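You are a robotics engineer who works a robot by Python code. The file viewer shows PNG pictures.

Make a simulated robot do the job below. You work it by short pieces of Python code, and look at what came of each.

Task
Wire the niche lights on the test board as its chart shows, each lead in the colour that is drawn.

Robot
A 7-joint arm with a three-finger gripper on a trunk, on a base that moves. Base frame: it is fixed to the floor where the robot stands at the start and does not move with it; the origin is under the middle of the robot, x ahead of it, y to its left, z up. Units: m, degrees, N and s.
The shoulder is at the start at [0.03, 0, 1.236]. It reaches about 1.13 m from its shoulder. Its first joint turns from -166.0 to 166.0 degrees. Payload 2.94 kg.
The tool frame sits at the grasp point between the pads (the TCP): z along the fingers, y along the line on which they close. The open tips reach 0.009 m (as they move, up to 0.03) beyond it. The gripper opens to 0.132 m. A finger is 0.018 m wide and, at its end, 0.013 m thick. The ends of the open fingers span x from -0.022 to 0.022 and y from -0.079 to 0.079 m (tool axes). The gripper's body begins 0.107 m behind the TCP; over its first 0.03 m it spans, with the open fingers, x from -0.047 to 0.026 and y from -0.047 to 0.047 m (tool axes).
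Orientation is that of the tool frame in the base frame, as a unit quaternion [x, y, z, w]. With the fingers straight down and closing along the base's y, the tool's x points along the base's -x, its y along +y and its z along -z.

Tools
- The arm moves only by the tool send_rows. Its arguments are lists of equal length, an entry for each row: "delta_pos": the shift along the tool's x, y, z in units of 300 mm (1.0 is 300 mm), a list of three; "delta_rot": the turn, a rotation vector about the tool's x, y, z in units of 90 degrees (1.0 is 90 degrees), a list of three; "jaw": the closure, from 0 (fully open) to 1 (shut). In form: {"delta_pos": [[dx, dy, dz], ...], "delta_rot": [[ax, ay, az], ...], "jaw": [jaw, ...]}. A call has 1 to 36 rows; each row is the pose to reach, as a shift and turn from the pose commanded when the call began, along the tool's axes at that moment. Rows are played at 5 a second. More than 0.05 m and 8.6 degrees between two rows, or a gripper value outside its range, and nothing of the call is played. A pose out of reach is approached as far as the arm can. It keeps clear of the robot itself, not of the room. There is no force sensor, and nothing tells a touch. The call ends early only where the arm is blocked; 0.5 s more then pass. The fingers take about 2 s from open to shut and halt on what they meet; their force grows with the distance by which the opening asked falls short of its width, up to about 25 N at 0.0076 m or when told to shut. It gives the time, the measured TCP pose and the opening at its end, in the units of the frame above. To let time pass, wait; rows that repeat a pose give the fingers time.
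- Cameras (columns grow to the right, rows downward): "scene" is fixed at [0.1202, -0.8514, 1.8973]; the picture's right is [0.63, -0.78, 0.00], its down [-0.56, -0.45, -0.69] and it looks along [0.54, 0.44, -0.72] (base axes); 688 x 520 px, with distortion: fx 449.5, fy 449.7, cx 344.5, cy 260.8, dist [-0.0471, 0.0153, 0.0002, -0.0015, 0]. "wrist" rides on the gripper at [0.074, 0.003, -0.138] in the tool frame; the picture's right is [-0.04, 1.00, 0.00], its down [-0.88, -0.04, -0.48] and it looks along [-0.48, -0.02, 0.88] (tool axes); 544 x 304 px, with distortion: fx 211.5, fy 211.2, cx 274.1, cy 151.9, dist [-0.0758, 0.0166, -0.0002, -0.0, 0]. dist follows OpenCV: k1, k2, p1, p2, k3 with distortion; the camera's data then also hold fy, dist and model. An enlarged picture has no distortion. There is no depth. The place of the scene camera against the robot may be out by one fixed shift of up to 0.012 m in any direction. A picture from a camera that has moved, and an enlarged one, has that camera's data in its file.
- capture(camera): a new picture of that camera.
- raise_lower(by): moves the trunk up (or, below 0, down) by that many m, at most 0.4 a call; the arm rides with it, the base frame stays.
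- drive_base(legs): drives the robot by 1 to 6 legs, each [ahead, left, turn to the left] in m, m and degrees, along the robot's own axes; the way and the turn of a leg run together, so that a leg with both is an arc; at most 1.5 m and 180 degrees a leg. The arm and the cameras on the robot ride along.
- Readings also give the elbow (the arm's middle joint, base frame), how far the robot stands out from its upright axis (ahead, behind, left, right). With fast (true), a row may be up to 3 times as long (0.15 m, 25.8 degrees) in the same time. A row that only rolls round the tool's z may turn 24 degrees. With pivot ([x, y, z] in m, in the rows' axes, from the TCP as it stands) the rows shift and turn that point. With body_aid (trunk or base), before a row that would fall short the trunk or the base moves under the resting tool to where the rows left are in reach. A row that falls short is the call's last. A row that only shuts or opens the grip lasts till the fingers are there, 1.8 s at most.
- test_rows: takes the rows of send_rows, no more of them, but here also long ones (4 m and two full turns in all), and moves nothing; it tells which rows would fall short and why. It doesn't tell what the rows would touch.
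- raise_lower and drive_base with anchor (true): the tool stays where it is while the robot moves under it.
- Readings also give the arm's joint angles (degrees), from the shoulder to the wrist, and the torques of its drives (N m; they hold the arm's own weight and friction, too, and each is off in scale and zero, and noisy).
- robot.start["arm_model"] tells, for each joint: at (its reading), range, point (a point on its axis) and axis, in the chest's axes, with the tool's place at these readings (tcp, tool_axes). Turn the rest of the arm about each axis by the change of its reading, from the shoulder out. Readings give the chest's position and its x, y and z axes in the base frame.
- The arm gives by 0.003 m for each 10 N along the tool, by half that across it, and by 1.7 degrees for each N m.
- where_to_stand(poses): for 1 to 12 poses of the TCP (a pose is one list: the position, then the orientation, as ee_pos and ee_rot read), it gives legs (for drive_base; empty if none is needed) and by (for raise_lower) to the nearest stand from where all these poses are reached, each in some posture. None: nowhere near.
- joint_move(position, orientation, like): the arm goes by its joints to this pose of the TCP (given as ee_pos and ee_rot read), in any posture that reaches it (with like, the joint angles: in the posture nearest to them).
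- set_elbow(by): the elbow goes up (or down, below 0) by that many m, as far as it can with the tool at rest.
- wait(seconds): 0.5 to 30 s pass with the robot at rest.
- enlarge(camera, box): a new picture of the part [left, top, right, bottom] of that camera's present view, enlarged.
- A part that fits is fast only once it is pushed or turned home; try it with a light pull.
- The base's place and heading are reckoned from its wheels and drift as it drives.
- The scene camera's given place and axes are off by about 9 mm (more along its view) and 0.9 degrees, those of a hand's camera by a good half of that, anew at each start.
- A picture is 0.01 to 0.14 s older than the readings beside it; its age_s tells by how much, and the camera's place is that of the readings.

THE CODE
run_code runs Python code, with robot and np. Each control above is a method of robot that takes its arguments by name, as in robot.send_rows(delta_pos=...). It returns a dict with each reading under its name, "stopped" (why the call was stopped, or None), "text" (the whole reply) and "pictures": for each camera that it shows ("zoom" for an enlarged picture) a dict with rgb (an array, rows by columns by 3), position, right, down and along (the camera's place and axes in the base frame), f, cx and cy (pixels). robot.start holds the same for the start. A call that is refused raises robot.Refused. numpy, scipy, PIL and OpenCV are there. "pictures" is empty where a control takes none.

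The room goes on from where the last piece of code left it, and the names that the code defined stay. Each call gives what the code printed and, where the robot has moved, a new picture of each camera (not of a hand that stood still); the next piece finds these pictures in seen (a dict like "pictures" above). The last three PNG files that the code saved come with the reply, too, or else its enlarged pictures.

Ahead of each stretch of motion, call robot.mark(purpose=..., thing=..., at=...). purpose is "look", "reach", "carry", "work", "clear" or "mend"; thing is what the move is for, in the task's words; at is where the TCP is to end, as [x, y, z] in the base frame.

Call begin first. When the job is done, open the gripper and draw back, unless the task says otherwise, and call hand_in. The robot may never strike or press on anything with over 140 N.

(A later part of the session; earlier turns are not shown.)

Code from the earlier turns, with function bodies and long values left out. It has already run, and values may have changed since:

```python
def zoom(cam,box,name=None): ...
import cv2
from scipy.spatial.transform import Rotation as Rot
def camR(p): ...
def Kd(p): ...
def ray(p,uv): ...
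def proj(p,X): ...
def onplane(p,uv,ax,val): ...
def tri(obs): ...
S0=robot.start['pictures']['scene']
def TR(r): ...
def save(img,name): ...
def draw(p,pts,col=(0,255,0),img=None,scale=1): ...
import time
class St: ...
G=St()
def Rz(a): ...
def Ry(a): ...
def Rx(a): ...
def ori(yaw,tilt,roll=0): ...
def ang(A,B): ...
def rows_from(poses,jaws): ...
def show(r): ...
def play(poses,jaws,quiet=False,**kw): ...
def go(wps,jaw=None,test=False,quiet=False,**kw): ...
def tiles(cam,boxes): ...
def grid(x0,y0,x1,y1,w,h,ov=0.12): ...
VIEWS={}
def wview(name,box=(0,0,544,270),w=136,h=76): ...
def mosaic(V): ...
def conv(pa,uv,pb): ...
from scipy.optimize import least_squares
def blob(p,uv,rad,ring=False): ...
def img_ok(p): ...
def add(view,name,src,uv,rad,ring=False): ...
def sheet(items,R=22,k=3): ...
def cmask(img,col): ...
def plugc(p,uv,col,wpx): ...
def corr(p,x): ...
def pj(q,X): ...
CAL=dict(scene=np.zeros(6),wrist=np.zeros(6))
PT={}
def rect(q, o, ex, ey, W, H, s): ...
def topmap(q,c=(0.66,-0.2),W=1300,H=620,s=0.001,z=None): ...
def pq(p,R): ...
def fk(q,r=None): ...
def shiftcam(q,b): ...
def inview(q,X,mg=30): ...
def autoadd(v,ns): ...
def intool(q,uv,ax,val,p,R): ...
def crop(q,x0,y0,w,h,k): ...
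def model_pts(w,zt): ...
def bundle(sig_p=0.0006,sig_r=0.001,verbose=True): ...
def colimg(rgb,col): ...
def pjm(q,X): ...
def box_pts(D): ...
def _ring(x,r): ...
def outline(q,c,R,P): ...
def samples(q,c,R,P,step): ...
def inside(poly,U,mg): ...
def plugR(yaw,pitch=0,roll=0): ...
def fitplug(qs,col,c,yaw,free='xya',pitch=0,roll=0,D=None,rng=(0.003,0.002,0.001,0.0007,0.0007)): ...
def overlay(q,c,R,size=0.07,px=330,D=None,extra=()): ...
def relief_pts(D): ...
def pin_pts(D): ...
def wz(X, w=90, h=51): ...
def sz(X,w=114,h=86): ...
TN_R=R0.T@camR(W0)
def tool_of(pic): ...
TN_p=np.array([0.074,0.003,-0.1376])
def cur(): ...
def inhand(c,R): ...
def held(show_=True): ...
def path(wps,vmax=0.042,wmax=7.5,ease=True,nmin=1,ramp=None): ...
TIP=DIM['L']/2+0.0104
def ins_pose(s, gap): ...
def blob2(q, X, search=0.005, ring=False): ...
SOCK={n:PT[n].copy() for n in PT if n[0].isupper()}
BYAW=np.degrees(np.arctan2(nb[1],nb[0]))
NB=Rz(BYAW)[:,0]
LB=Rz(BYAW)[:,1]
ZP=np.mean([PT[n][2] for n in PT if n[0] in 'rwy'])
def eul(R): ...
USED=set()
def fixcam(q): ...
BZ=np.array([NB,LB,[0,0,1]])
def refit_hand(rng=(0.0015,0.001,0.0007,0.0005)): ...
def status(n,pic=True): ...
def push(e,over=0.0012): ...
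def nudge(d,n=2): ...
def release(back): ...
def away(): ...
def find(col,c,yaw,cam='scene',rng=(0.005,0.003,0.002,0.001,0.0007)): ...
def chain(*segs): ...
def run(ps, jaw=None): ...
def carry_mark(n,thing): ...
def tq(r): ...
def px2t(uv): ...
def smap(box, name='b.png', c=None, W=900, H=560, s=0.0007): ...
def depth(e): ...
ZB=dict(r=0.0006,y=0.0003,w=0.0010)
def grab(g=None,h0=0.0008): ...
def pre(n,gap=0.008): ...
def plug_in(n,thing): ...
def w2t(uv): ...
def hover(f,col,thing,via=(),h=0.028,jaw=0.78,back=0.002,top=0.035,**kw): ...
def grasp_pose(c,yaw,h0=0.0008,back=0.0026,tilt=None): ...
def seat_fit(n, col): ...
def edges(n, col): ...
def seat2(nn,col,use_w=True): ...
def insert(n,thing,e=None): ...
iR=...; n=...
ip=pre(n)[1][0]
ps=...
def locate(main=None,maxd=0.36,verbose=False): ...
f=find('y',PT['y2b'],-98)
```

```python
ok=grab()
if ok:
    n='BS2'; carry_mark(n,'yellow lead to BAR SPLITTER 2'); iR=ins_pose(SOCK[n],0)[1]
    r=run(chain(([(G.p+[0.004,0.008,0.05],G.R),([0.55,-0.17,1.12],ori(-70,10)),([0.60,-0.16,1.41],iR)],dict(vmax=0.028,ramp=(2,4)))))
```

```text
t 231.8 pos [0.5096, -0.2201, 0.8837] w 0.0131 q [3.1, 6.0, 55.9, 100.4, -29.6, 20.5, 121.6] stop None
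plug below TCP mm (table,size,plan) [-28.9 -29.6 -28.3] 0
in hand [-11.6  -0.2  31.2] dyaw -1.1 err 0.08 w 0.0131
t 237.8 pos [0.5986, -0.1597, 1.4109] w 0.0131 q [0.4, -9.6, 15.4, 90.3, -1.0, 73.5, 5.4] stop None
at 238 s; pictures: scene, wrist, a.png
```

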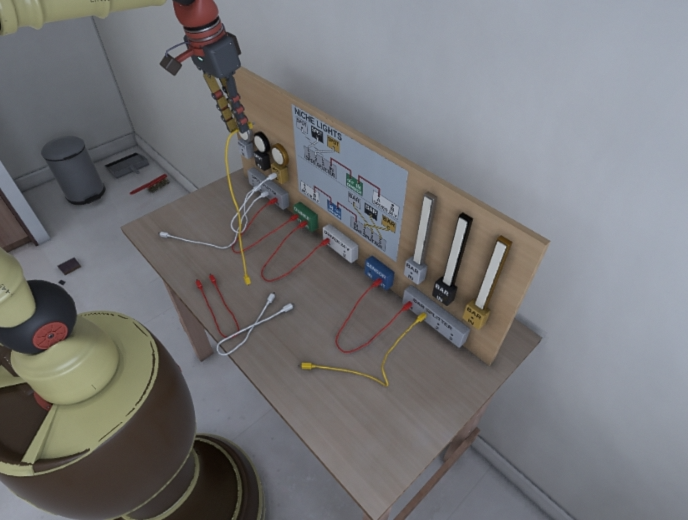

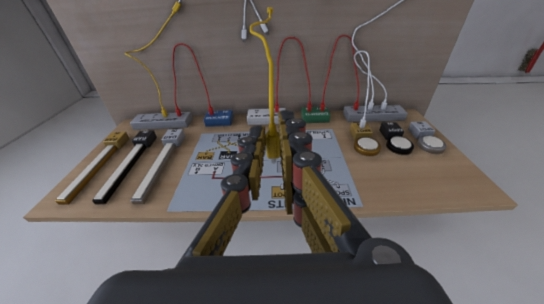

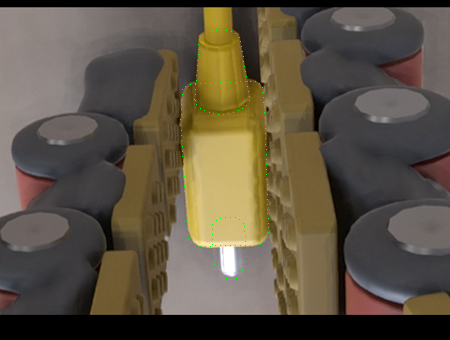

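```python
q1=sz(px2t((250,325)),130,98); time.sleep(2.0); q2=sz(px2t((250,325)),130,98)
for q in (q1,q2):
    for uv,yaw in (((271,298),10),((289,307),-15)):
        f_=fitplug([q],'w',px2t(uv),yaw,'xya',rng=(0.006,0.004,0.002,0.001,0.0007)); print(f_['c'],round(f_['yaw'],1),round(f_['err'],2))
save(q2['rgb'],'a.png')
```

```text
[ 0.588  -0.1824  0.8555] 19.1 0.12
[ 0.5958 -0.2433  0.8555] -13.8 0.05
[ 0.588  -0.1824  0.8555] 19.1 0.12
[ 0.5958 -0.2433  0.8555] -13.7 0.06
at 239 s; pictures: a.png
```

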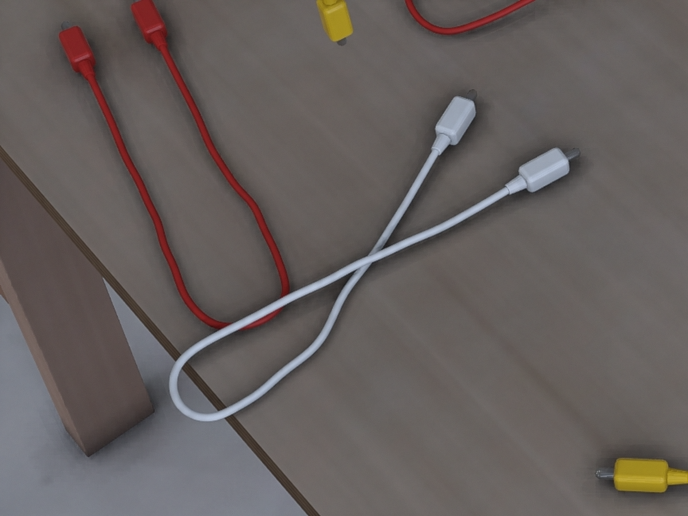

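```python
ps=chain(([([0.62,-0.45,1.42],iR),([0.69,-0.69,1.378],iR)],dict(vmax=0.04,ramp=(6.5,6.5))),
         ([([0.685,-0.69,1.33],iR),([0.575,-0.685,1.19],iR),([0.60,-0.635,1.05],iR)]+pre(n),dict(vmax=0.03,ramp=(2,4))))
r=run(ps)
ok=plug_in(n,'yellow plug into BAR SPLITTER 2')
```

```text
t 250.6 pos [0.7419, -0.6031, 0.9333] w 0.0131 q [37.3, 46.2, 23.7, 59.5, 8.2, 41.7, -37.3] stop None
BS2 tip in,left,up mm [-7.5  -0.22  1.81] yaw -0.4 pitch 0.2 slip [-0.07 -0.05  0.01] fit 0.10 ['BS2', 'BSi', 'SEIN'] cmd-act [-1.9  0.4 -3.3]
BS2 tip in,left,up mm [-4.07 -1.09 -0.71] yaw -0.4 pitch 0.1 slip [-0.08 -0.04  0.01] fit 0.08 ['BS2', 'BSi', 'SEIN'] cmd-act [-1.4  1.4 -2.2]
BS2 tip in,left,up mm [-3.32  0.18 -0.89] yaw -0.4 pitch 0.3 slip [-0.06 -0.04  0.01] fit 0.08 ['BS2', 'BS3', 'BSi', 'SEIN'] cmd-act [-1.5  0.9 -1.4]
BS2 tip in,left,up mm [10.14 -0.24  0.34] yaw -0.4 pitch -0.5 slip [ 0.03 -0.04 -0.  ] fit 0.07 ['BS3', 'BSi', 'SEIN'] cmd-act [ 4.2  1.2 -2.1]
BS2 tip in,left,up mm [10.15 -0.26  0.4 ] yaw -0.5 pitch 0.2 slip [-0.01 -0.04  0.  ] fit 0.08 ['BS3', 'BSi', 'SEIN'] cmd-act [-4.5  1.1 -2. ]
depth 10.44 -> 10.50 torques free/push/pull [0.02, -0.25] [1.06, -3.38] [-0.07, 0.8] HOLDS
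at 254 s; pictures: scene, wrist, a.png
```

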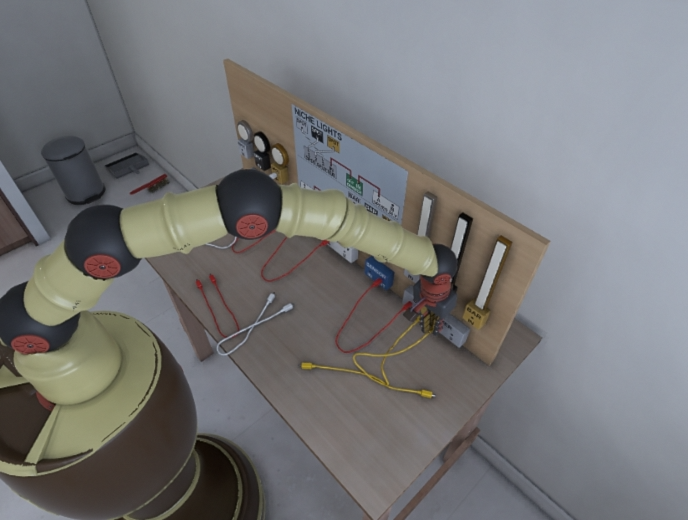

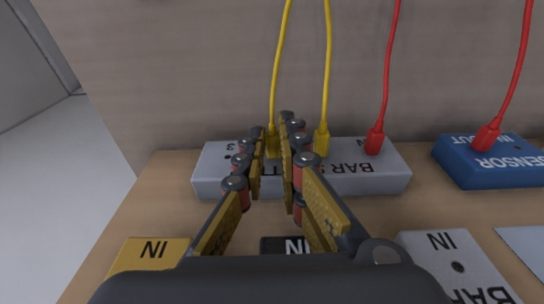

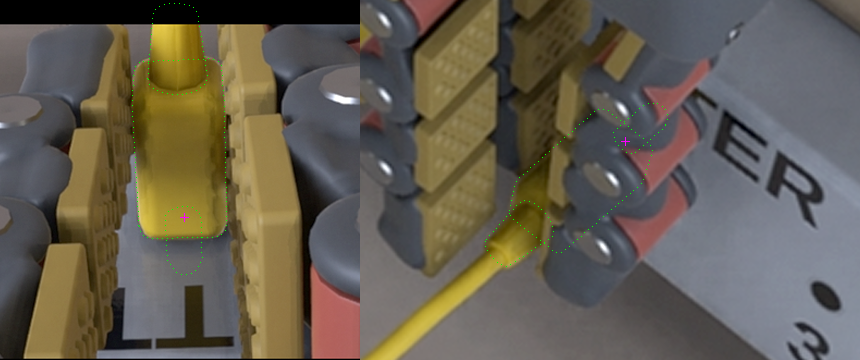

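```python
m=smap([290,305,460,415],'a.png',W=900,H=700,s=0.00055,c=np.array([0.63,-0.56]))
```

```text
at 254 s; pictures: a.png
```

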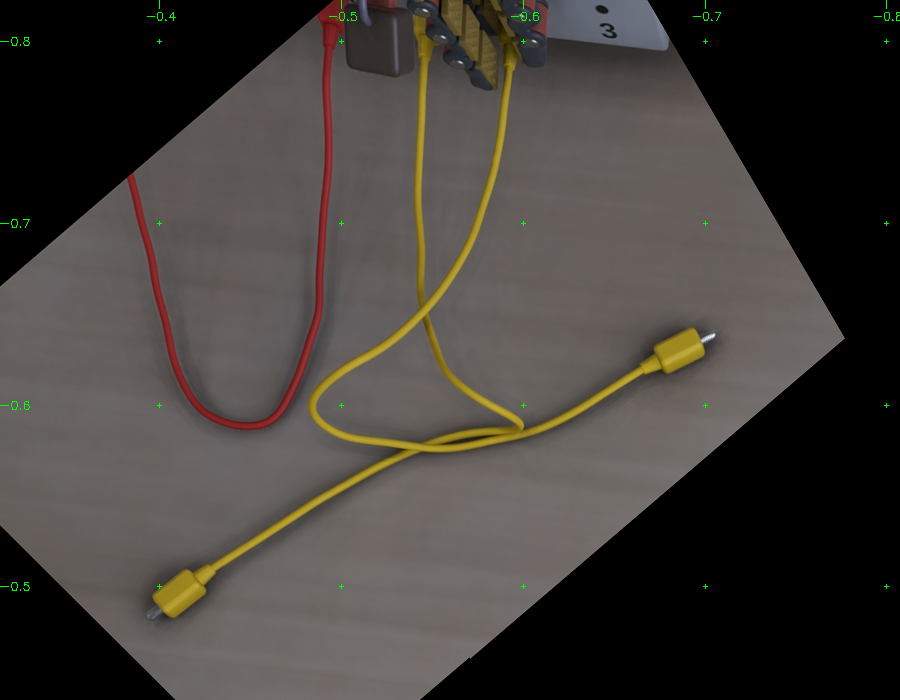

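```python
f=find('y',[0.63,-0.686],-66)
release(0.0028)
g=hover(f,'y','free plug of the yellow lead from BAR SPLITTER 2',via=away())
```

```text
scene y [ 0.6299 -0.6862  0.8555] yaw -63.9 err 0.09
t 258.0 pos [0.6208, -0.6736, 0.914] w 0.0291 q [44.0, 40.1, 28.7, 67.9, -6.3, 33.7, 25.0] stop None
wrist y [ 0.6298 -0.6868  0.8555] yaw -63.7 err 0.12
 size z 0.8571 roll -0.4 err 0.08; table z by sockets 0.8555 1 use 0.8563
at 258 s; pictures: scene, wrist, a.png
```

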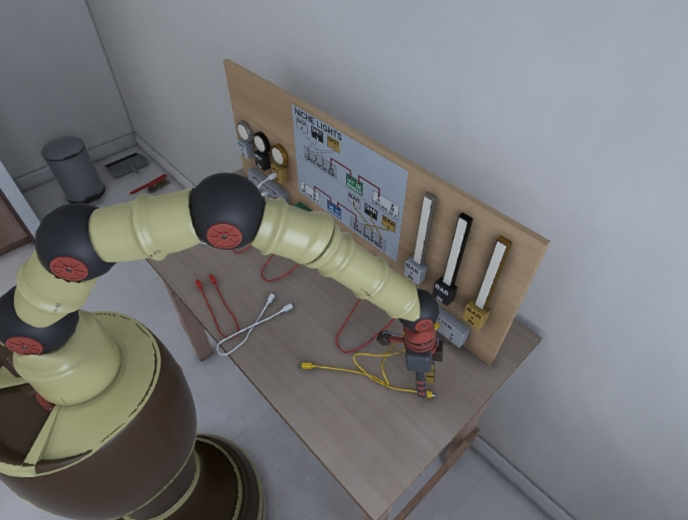

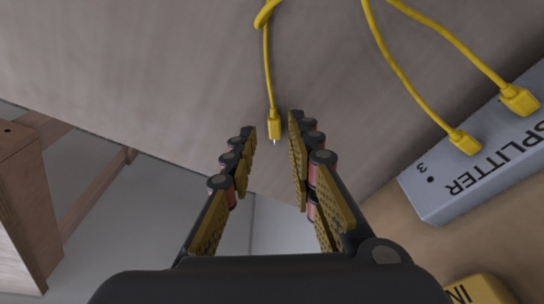

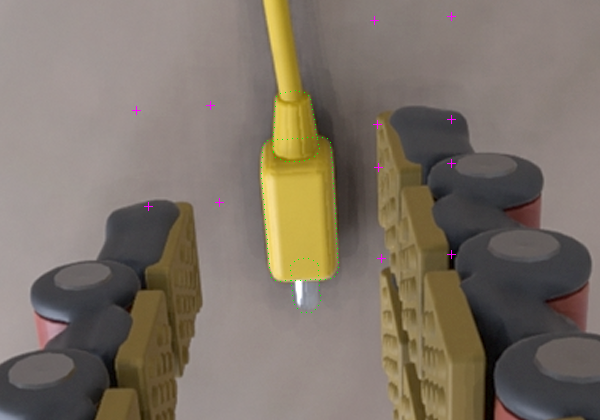

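```python
def seatw(nn,col,free='xyzao'):
    c=SOCK[nn]-NB*(TIP-0.010); locate(maxd=0.5); q=fixcam(wz(c))
    f=fitplug([q],col,c,BYAW,'xyao',rng=(0.0015,0.001,0.0007,0.0005))
    d=BZ@(f['c']+f['R'][:,0]*0.0125-SOCK[nn]); v=BZ@(c-q['position']); v/=np.linalg.norm(v)
    d2=d-v*d[1]/v[1] if abs(v[1])>0.35 else d
    print(nn,'in,left,up',np.round(d*1000,2),'or',np.round(d2*1000,2),'yaw %.1f roll %.1f err %.2f'%(f['yaw']-BYAW,f['roll'],f['err']),G.nloc); return overlay(q,f['c'],f['R'],px=300,size=0.05,extra=[SOCK[nn]])
im=np.hstack([seatw('BS1','y'),seatw('BS2','y')])
ZB['y']=0.0008; o=g['q']['position']; g['c']=o+(g['c']-o)*(0.856-o[2])/(g['c'][2]-o[2])
ok=grab()
if ok:
    n='BSi'; carry_mark(n,'yellow lead to the silver BAR')
    r=run(path([(G.p+[0.0,0.004,0.04],G.R),([0.665,-0.58,1.03],ori(-30,10))]+pre(n),vmax=0.033,wmax=7,ramp=(2,4)))
    ok=plug_in(n,'yellow plug into the silver BAR')
save(im,'b.png')
```

```text
BS1 in,left,up [-0.67 -0.33  0.  ] or [-0.67 -0.33  0.  ] yaw 0.4 roll 0.3 err 0.05 ['BS3']
BS2 in,left,up [-0.26 -0.2   0.  ] or [-0.26 -0.2   0.  ] yaw -0.4 roll -0.6 err 0.13 ['BS3']
t 260.2 pos [0.6212, -0.6702, 0.8832] w 0.0132 q [43.9, 42.7, 29.3, 66.7, -6.1, 31.8, 24.8] stop None
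plug below TCP mm (table,size,plan) [-28.3 -28.2 -28.3] 1
in hand [-11.9  -0.1  30.8] dyaw -0.9 err 0.08 w 0.0132
t 263.4 pos [0.7539, -0.4955, 1.0447] w 0.0132 q [29.3, 31.3, 24.7, 70.2, 5.5, 44.4, -26.9] stop None
BSi tip in,left,up mm [-7.69 -1.14  2.07] yaw -0.5 pitch 0.1 slip [ 0.01 -0.03 -0.  ] fit 0.08 ['BG', 'BK', 'BS3', 'BSi', 'SEIN'] cmd-act [-1.9  1.1 -3.7]
BSi tip in,left,up mm [-3.87  0.56 -0.36] yaw -0.5 pitch 0.1 slip [-0.01 -0.03  0.  ] fit 0.07 ['BG', 'BK', 'BS3', 'BSi', 'SEIN'] cmd-act [-1.5  0.2 -2.7]
BSi tip in,left,up mm [10.32 -0.17 -0.33] yaw -0.2 pitch -0.6 slip [-0.01 -0.02  0.  ] fit 0.08 ['BG', 'BK', 'BS3', 'SEIN'] cmd-act [ 4.2  0.9 -2.6]
BSi tip in,left,up mm [10.17 -0.08 -0.19] yaw -0.3 pitch 0.3 slip [-0.   -0.02  0.  ] fit 0.07 ['BG', 'BK', 'BS3', 'SEIN'] cmd-act [-4.3  0.6 -2.5]
depth 10.03 -> 10.00 torques free/push/pull [-0.1, -0.45] [0.71, -3.93] [-0.38, 0.34] HOLDS
at 267 s; pictures: scene, wrist, a.png, b.png
```

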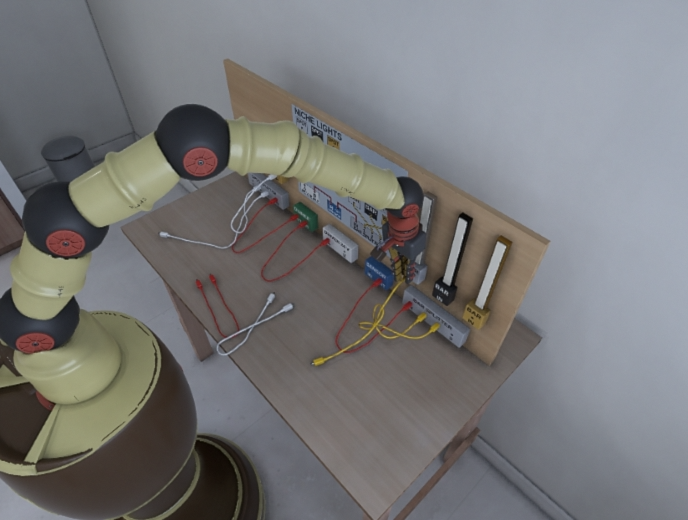

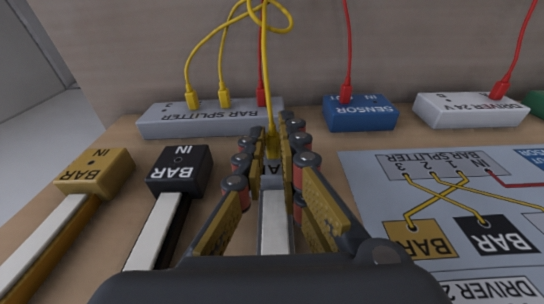

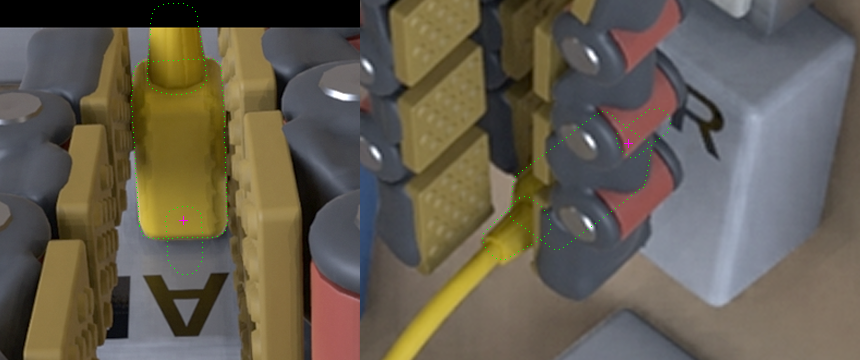

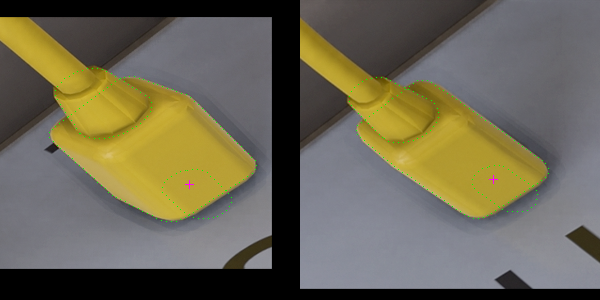

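```python
SC=corr(S0,CAL['scene']); cB=SOCK['DRA']-LB*0.0348; cB[2]=0
def bc(X): return np.round(BZ@(X-cB),3)
def onn(p,uv,d): o,v=ray(p,uv); return o+v*(d-(o-cB)@NB)/(v@NB)
print('board bottom right',bc(onplane(SC,(491,366),2,0.8495)),'table back corner',bc(onplane(SC,(542,340),2,0.8495)))
print('board top',bc(onn(SC,(224,61),0.032)),bc(onn(SC,(544,244),0.032)),'back edge',bc(onplane(SC,(550,240),2,onn(SC,(544,244),0.032)[2])))
print('baseboard foot',[bc(onplane(SC,uv,2,0)) for uv in ((470,447),(555,519),(135,146),(190,194))])
tx=0.075
for y in (-0.1,-0.2):
  for lean in (25,):
    R=ori(BYAW+180,-lean); cam=cB+NB*tx+LB*y+[0,0,1.53]; p=cam-R@TN_p; print('tcp',bc(p),'tips',bc(p+R@[0,0,0.03]),'wrist',np.linalg.norm(p-0.268*R[:,2]-[0.11,-0.155,1.236]),'view',BZ@(R@TN_R[:,2]))
q=sz(px2t((350,345)),150,112); save(q['rgb'],'a.png')
```

```text
board bottom right [ 0.034 -0.553  0.849] table back corner [ 0.203 -0.603  0.849]
board top [0.032 0.547 1.285] [ 0.032 -0.545  1.287] back edge [ 0.05  -0.547  1.287]
baseboard foot [array([ 0.217, -0.575,  0.   ]), array([ 0.231, -0.963,  0.   ]), array([0.2  , 2.488, 0.   ]), array([0.214, 1.687, 0.   ])]
tcp [ 0.066 -0.097  1.374] tips [ 0.079 -0.097  1.347] wrist 0.7828906979622874 view [-0.0583  0.0192 -0.9981]
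tcp [ 0.066 -0.197  1.374] tips [ 0.079 -0.197  1.347] wrist 0.7986251415537996 view [-0.0583  0.0192 -0.9981]
at 267 s; pictures: a.png
```

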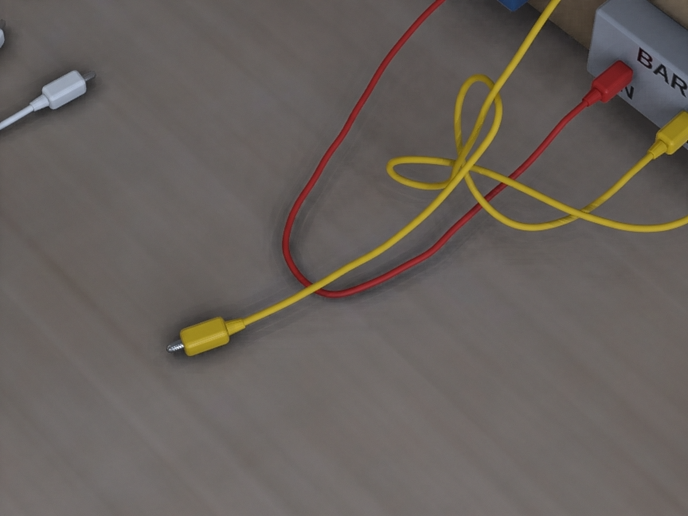

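```python
f=find('y',px2t((319,361)),166); FY=f
RL=ori(-178,-13); camL=cB+NB*0.08+LB*(-0.12)+[0,0,1.50]; pL=camL-RL@TN_p; print(bc(pL),bc(pL+RL@[0,0,0.03]))
WP=away()+[([0.66,-0.45,1.24],ori(-75,3)),([0.70,-0.38,1.38],ori(-145,-6)),(pL,RL)]
r=go(WP,jaw=0.6,test=True)
```

```text
scene y [ 0.5253 -0.4256  0.8555] yaw 152.4 err 0.06
[ 0.039 -0.123  1.349] [ 0.046 -0.122  1.32 ]
27 rows: every row is in reach
at 267 s; pictures: scene, wrist, 985_zoom.png
```

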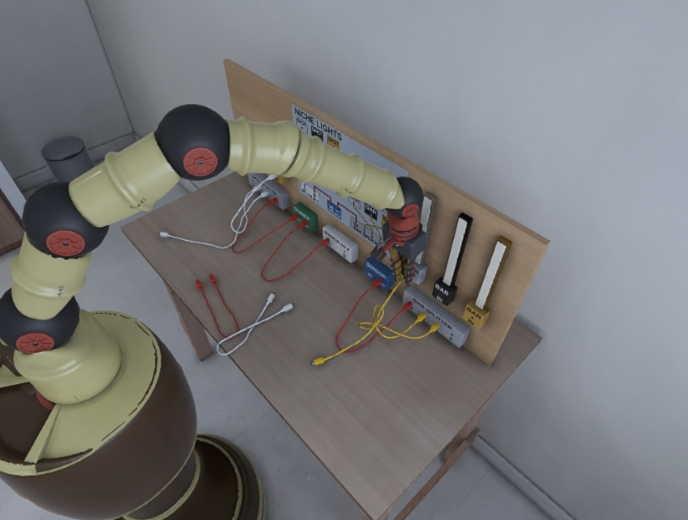

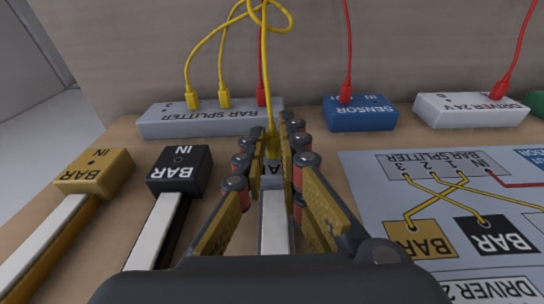

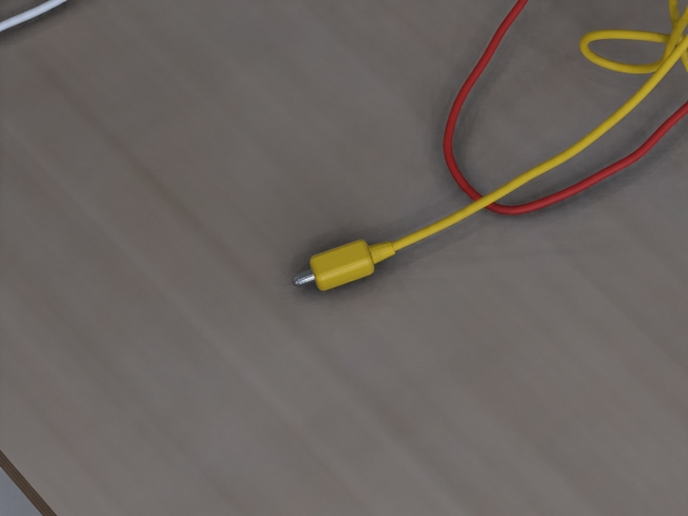

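```python
release(0.0028)
pL=pL+[0,0,0.015]
robot.mark(purpose='look',thing='third yellow lead, behind the test board',at=pL.tolist())
WP=away()+[([0.66,-0.45,1.24],ori(-75,3)),([0.70,-0.38,1.385],ori(-145,-6)),(pL,RL)]
r=run(path(WP),jaw=0.78)
wview('X3',box=(0,0,544,270)); m=corr(mosaic(VIEWS['X3']),CAL['wrist'])
save(topmap(m,c=(0.9,-0.2),W=1400,H=600,s=0.001,z=0.85),'a.png')
```

```text
t 274.1 pos [0.8615, -0.3437, 1.3667] w 0.0291 q [15.7, 34.7, 5.1, 47.3, 4.2, 80.3, 161.8] stop None
at 274 s; pictures: scene, wrist, a.png
```

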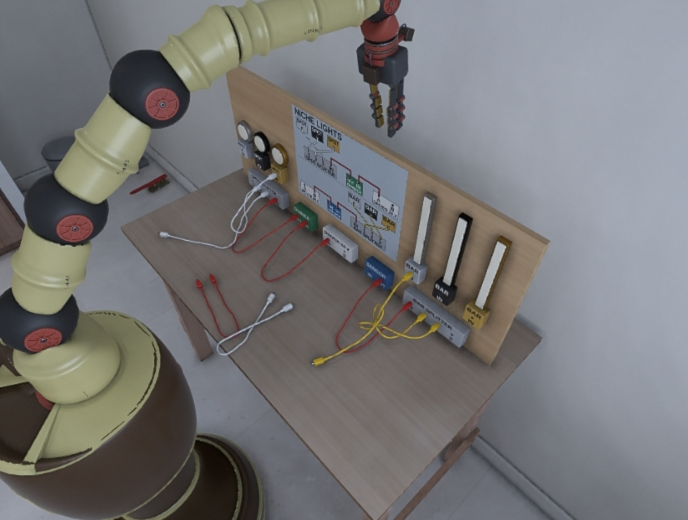

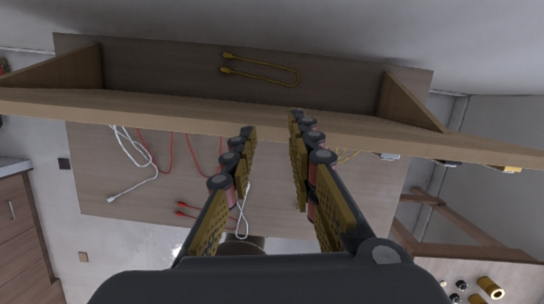

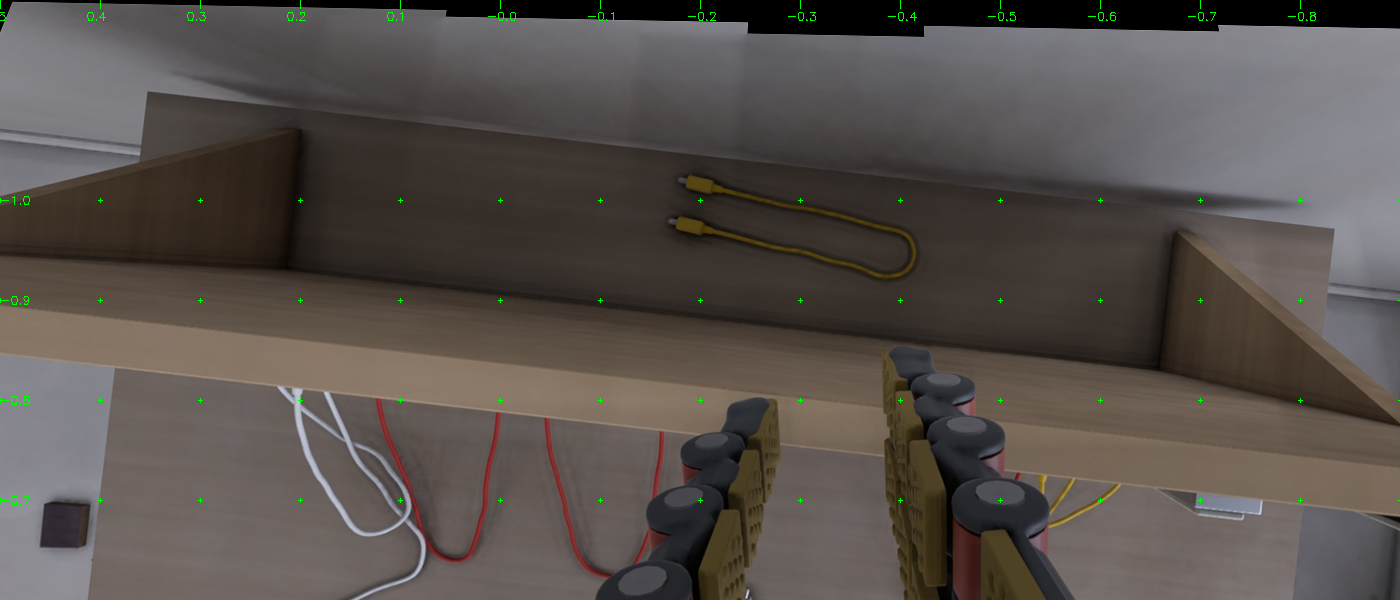

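```python
VIEWS['X3']['c']=m; MX=m
FY3=[]
for c_ in ((0.976,-0.188),(1.016,-0.199)):
    f_=fitplug([m],'y',np.r_[c_,ZP],81,'xya',rng=(0.005,0.003,0.002,0.001)); FY3.append(f_); print(f_['c'],bc(f_['c']),f_['yaw'],f_['err'])
z1=corr(zoom('wrist',[400,50,544,200]),CAL['wrist']); z2=corr(zoom('wrist',[0,10,130,150]),CAL['wrist']); z3=corr(zoom('scene',[440,300,640,520]),CAL['scene'])
br=lambda im: np.clip((im/255.)**0.65*255,0,255).astype(np.uint8)
save(np.vstack([br(z1['rgb']),br(z2['rgb'])]),'a.png'); save(br(z3['rgb']),'b.png')
ms=corr(mosaic(dict(tiles=tiles('scene',grid(0,90,260,380,170,128)))),CAL['scene']); G.ms0=ms
def floormap(q,c=(0.5,0.9),W=800,H=700,s=0.0025,z=0.0):
    im=br(rect(q,[c[0],c[1],z],[0,-1,0],[-1,0,0],W,H,s))
    for y in np.arange(-1.0,2.4,0.2):
        u=int(round(W/2-(y-c[1])/s)); cv2.putText(im,'%.1f'%y,(u-12,12),0,0.4,(0,255,0),1)
        for x in np.arange(-0.6,1.5,0.2):
            v=int(round(H/2-(x-c[0])/s)); cv2.drawMarker(im,(u,v),(0,255,0),0,5,1); cv2.putText(im,'%.1f'%x,(2,v+4),0,0.4,(0,255,0),1)
    return im
save(np.hstack([floormap(ms,c=(0.6,1.3),W=700),floormap(m,c=(0.6,1.3),W=700)]),'c.png')
```

```text
[ 0.974  -0.1912  0.8555] [0.135 0.042 0.856] 76.71379729608311 0.04302612362924521
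[ 1.015  -0.201   0.8555] [0.177 0.037 0.856] 76.21110248986908 0.16704096575702304
at 274 s; pictures: a.png, b.png, c.png
```

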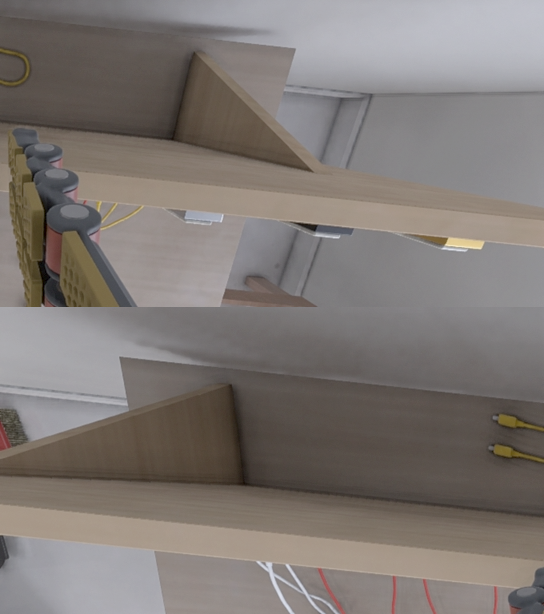

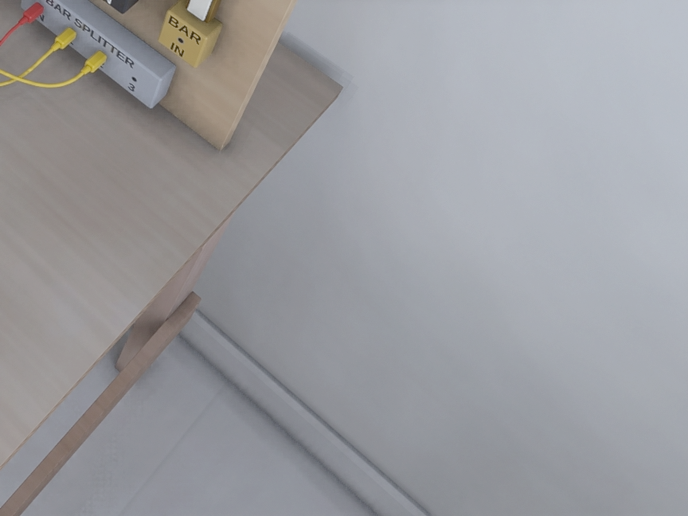

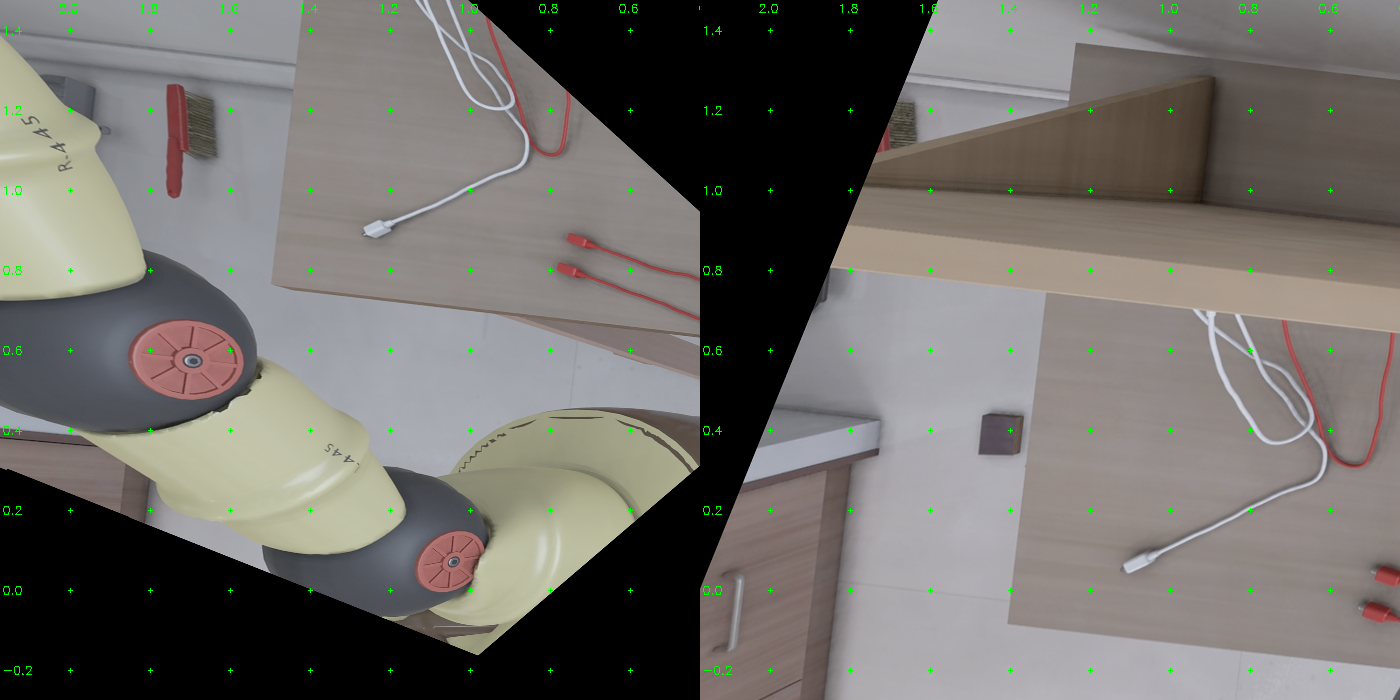

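```python
def line_nz(obs):
    # a line along the board: (n,z) from rays of several cameras
    A=[];b=[]
    for q,uv in obs:
        o,v=ray(q,uv); o=BZ@(o-cB); v=BZ@v; w=np.array([v[2],-v[0]]); w/=np.linalg.norm(w); A.append(w); b.append(w@[o[0],o[2]])
    return np.linalg.lstsq(np.array(A),np.array(b),rcond=None)[0]
print('foot',[bc(onplane(z3,uv,2,0)) for uv in ((180,337),(375,516))],[bc(onplane(z2,uv,2,0)) for uv in ((10,394-307),(120,406-307))])
print('skirting top at wall',line_nz([(z3,(197,310)),(z3,(430,515)),(z2,(10,385-307)),(z2,(120,397-307)),(z1,(290,85)),(z1,(365,92))]))
print('table back edge',bc(onplane(z2,(120,357-307),2,0.8495)),bc(onplane(z1,(295,48),2,0.8495)))
print('brace feet',bc(onplane(z2,(231,385-307),2,0.8495)),bc(onplane(z2,(243,483-307),2,0.8495)),bc(onplane(z1,(194,52),2,0.8495)),bc(onplane(z1,(175,140),2,0.8495)))
print('right brace top',bc(onn(z1,(314,171),0.05)))
# arm radii from the scene picture
P,R,pts=fk(G.last['joint angles'],G.last)
za=corr(zoom('scene',[130,0,430,150]),CAL['scene']); im=za['rgb'].copy()
def circ(im,q,X,r,col=(0,255,0)):
    u=pj(q,X); d=(X-q['position']); dep=d@q['along']; a=d/np.linalg.norm(d); e1=np.cross(a,[0,0,1]); e1/=np.linalg.norm(e1); e2=np.cross(a,e1)
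    for t in np.linspace(0,6.28,40):
        w=pj(q,X+r*(np.cos(t)*e1+np.sin(t)*e2)); cv2.circle(im,(int(w[0]),int(w[1])),0,col,-1)
for t in (0,0.25,0.5,0.75,1): circ(im,za,pts[3]*(1-t)+pts[5]*t,0.04 if t else 0.06)
for t in (0.06,0.12): circ(im,za,pts[5]+R[:,2]*t,0.04)
save(cv2.resize(im,None,fx=1.5,fy=1.5),'a.png')
```

```text
foot [array([ 0.221, -0.578,  0.   ]), array([ 0.218, -0.964,  0.   ])] [array([0.213, 1.895, 0.   ]), array([0.213, 1.532, 0.   ])]
skirting top at wall [0.2306 0.1085]
table back edge [0.206 0.597 0.85 ] [ 0.208 -0.596  0.85 ]
brace feet [0.185 0.441 0.85 ] [0.049 0.441 0.85 ] [ 0.186 -0.441  0.85 ] [ 0.047 -0.443  0.85 ]
right brace top [ 0.05  -0.419  1.172]
at 274 s; pictures: a.png
```

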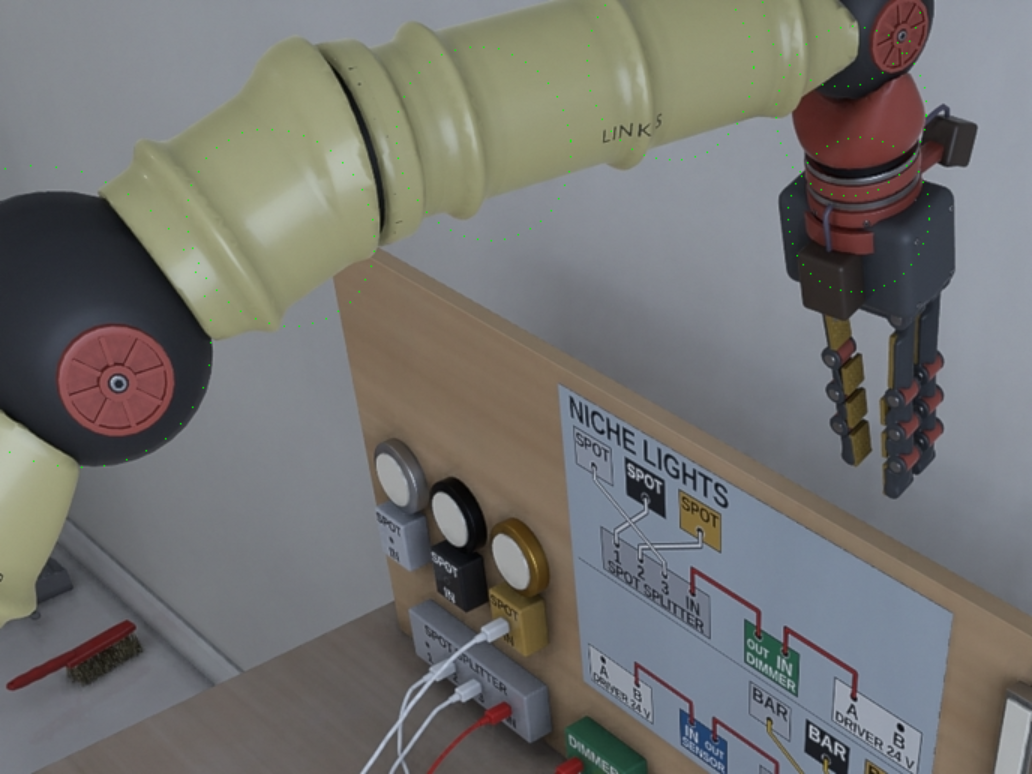

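```python
f=find('w',[0.5958,-0.2433],-14)
g=hover(f,'w','white lead',via=[([0.70,-0.32,1.385],ori(-140,-6)),([0.62,-0.27,1.15],ori(-60,6))])
```

```text
scene w [ 0.5959 -0.2433  0.8555] yaw -13.8 err 0.09
t 280.0 pos [0.5793, -0.2403, 0.9118] w 0.0291 q [10.2, 10.5, 45.2, 104.2, -2.6, 9.7, 6.3] stop None
wrist w [ 0.5954 -0.2431  0.8555] yaw -13.9 err 0.17
 size z 0.8584 roll -0.5 err 0.09; table z by sockets 0.8555 0 use 0.8558
at 280 s; pictures: scene, wrist, a.png
```

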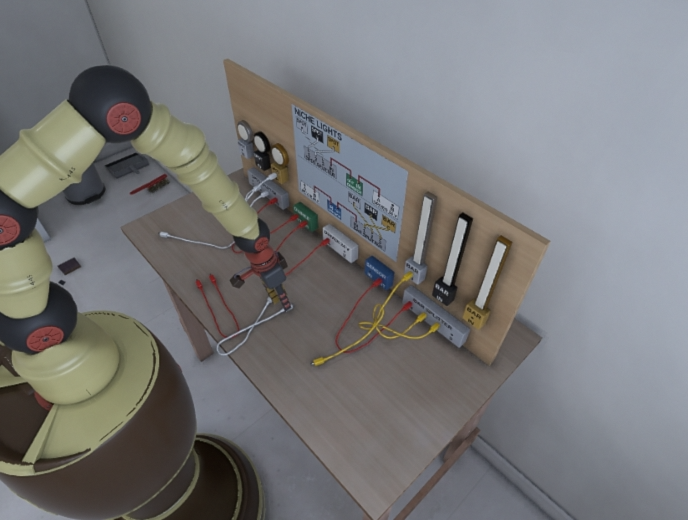

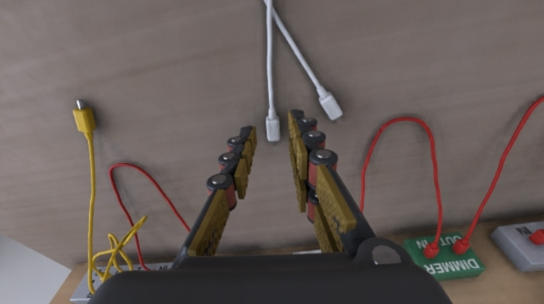

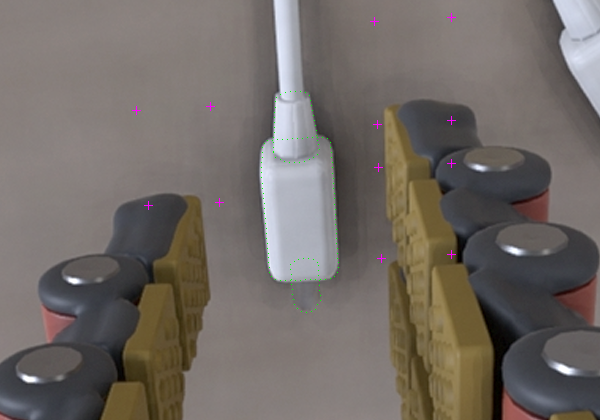

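```python
ok=grab()
if ok:
    n='SS1'; carry_mark(n,'white lead to SPOT SPLITTER 1'); iR=ins_pose(SOCK[n],0)[1]
    r=run(chain(([(G.p+[0.012,0.0,0.05],G.R),([0.63,-0.235,1.15],iR),([0.615,-0.20,1.415],iR)],dict(vmax=0.035,ramp=(2,5)))))
```

```text
t 282.3 pos [0.5792, -0.2398, 0.8823] w 0.013 q [10.3, 14.7, 45.0, 103.6, -4.2, 6.3, 7.9] stop None
plug below TCP mm (table,size,plan) [-27.5 -27.8 -28.3] 0
in hand [-10.8  -0.1  30.4] dyaw -1.0 err 0.07 w 0.013
t 286.6 pos [0.6159, -0.2002, 1.4154] w 0.013 q [5.3, -5.5, 11.9, 89.1, -0.1, 73.9, 0.4] stop None
at 287 s; pictures: scene, wrist, a.png
```

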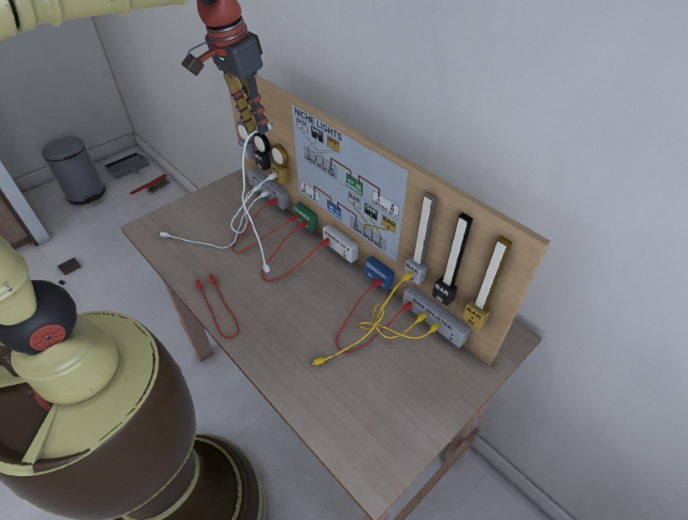

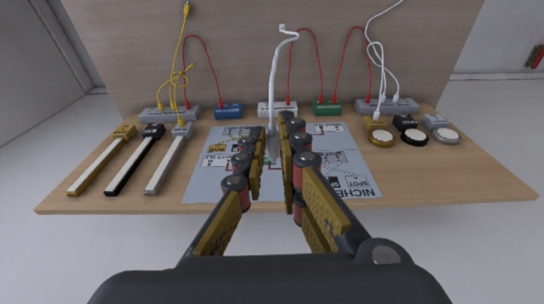

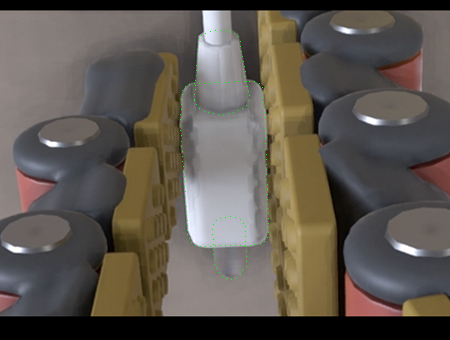

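```python
time.sleep(2.4)
r=run(chain(([([0.61,0.12,1.42],iR),([0.725,0.31,1.38],iR)],dict(vmax=0.036,ramp=(6.5,6.5)))))
wview('X4',box=(240,0,544,200),w=170,h=95); m4=corr(mosaic(VIEWS['X4']),CAL['wrist'])
save(floormap(m4,c=(0.8,0.9),W=640,H=480),'a.png')
```

```text
t 294.8 pos [0.7266, 0.3096, 1.3814] w 0.013 q [-39.2, 41.0, 0.6, 39.7, -7.4, 90.9, 44.3] stop None
at 298 s; pictures: scene, wrist, a.png
```

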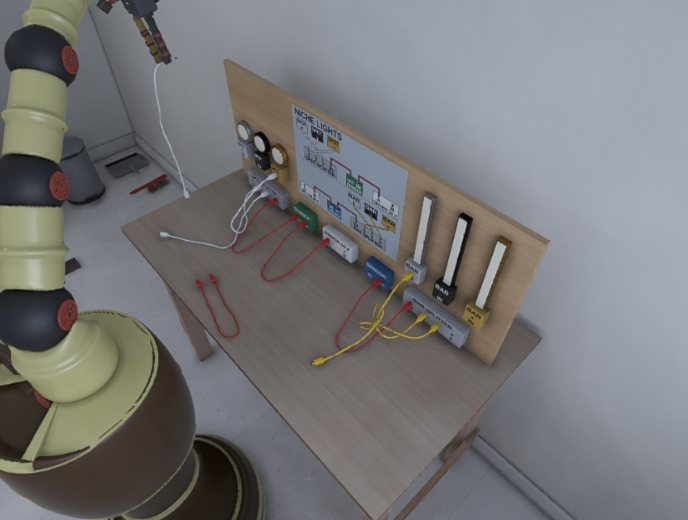

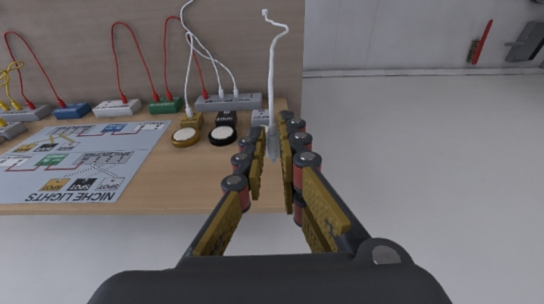

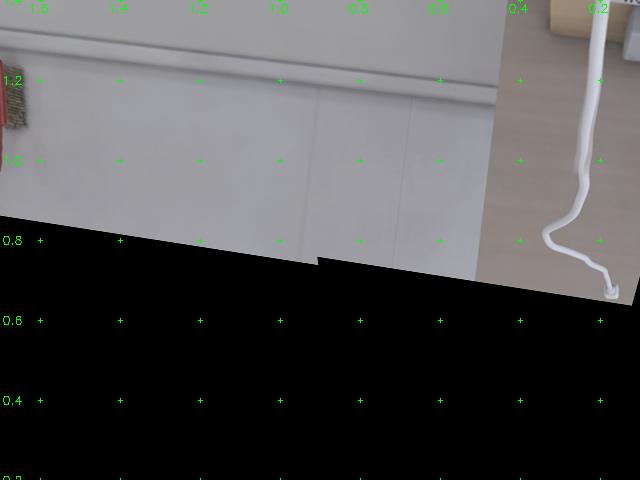

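```python
carry_mark(n,'white lead to SPOT SPLITTER 1')
r=run(chain(([([0.725,0.315,1.33],iR),([0.645,0.305,1.19],iR),([0.68,0.255,1.05],iR)]+pre(n),dict(vmax=0.03,ramp=(2,4)))))
ok=plug_in(n,'white plug into SPOT SPLITTER 1')
m=smap([135,170,290,280],'b.png',W=800,H=700,s=0.00065,c=np.array([0.68,0.2]))
```

```text
t 304.5 pos [0.8394, 0.2256, 0.9308] w 0.013 q [-29.2, 54.9, 18.5, 49.7, -8.0, 48.2, 39.8] stop None
SS1 tip in,left,up mm [-6.78 -0.21  0.18] yaw -0.1 pitch 0.2 slip [-0.07 -0.    0.01] fit 0.11 ['SS1'] cmd-act [-2.7  1.3 -1.8]
SS1 tip in,left,up mm [ 8.82 -1.18 -2.03] yaw -0.5 pitch -0.9 slip [-0.48 -0.06  0.08] fit 0.09 [] cmd-act [ 4.7  2.1 -0.1]
SS1 tip in,left,up mm [ 8.83 -1.17 -2.03] yaw -0.5 pitch -0.9 slip [-0.49 -0.06  0.08] fit 0.11 [] cmd-act [ 4.7  2.1 -0.1]
NOT HOME 0.007037343972855235 [-0.34, -0.25] [-2.46, -4.16]
at 307 s; pictures: scene, wrist, a.png, b.png
```

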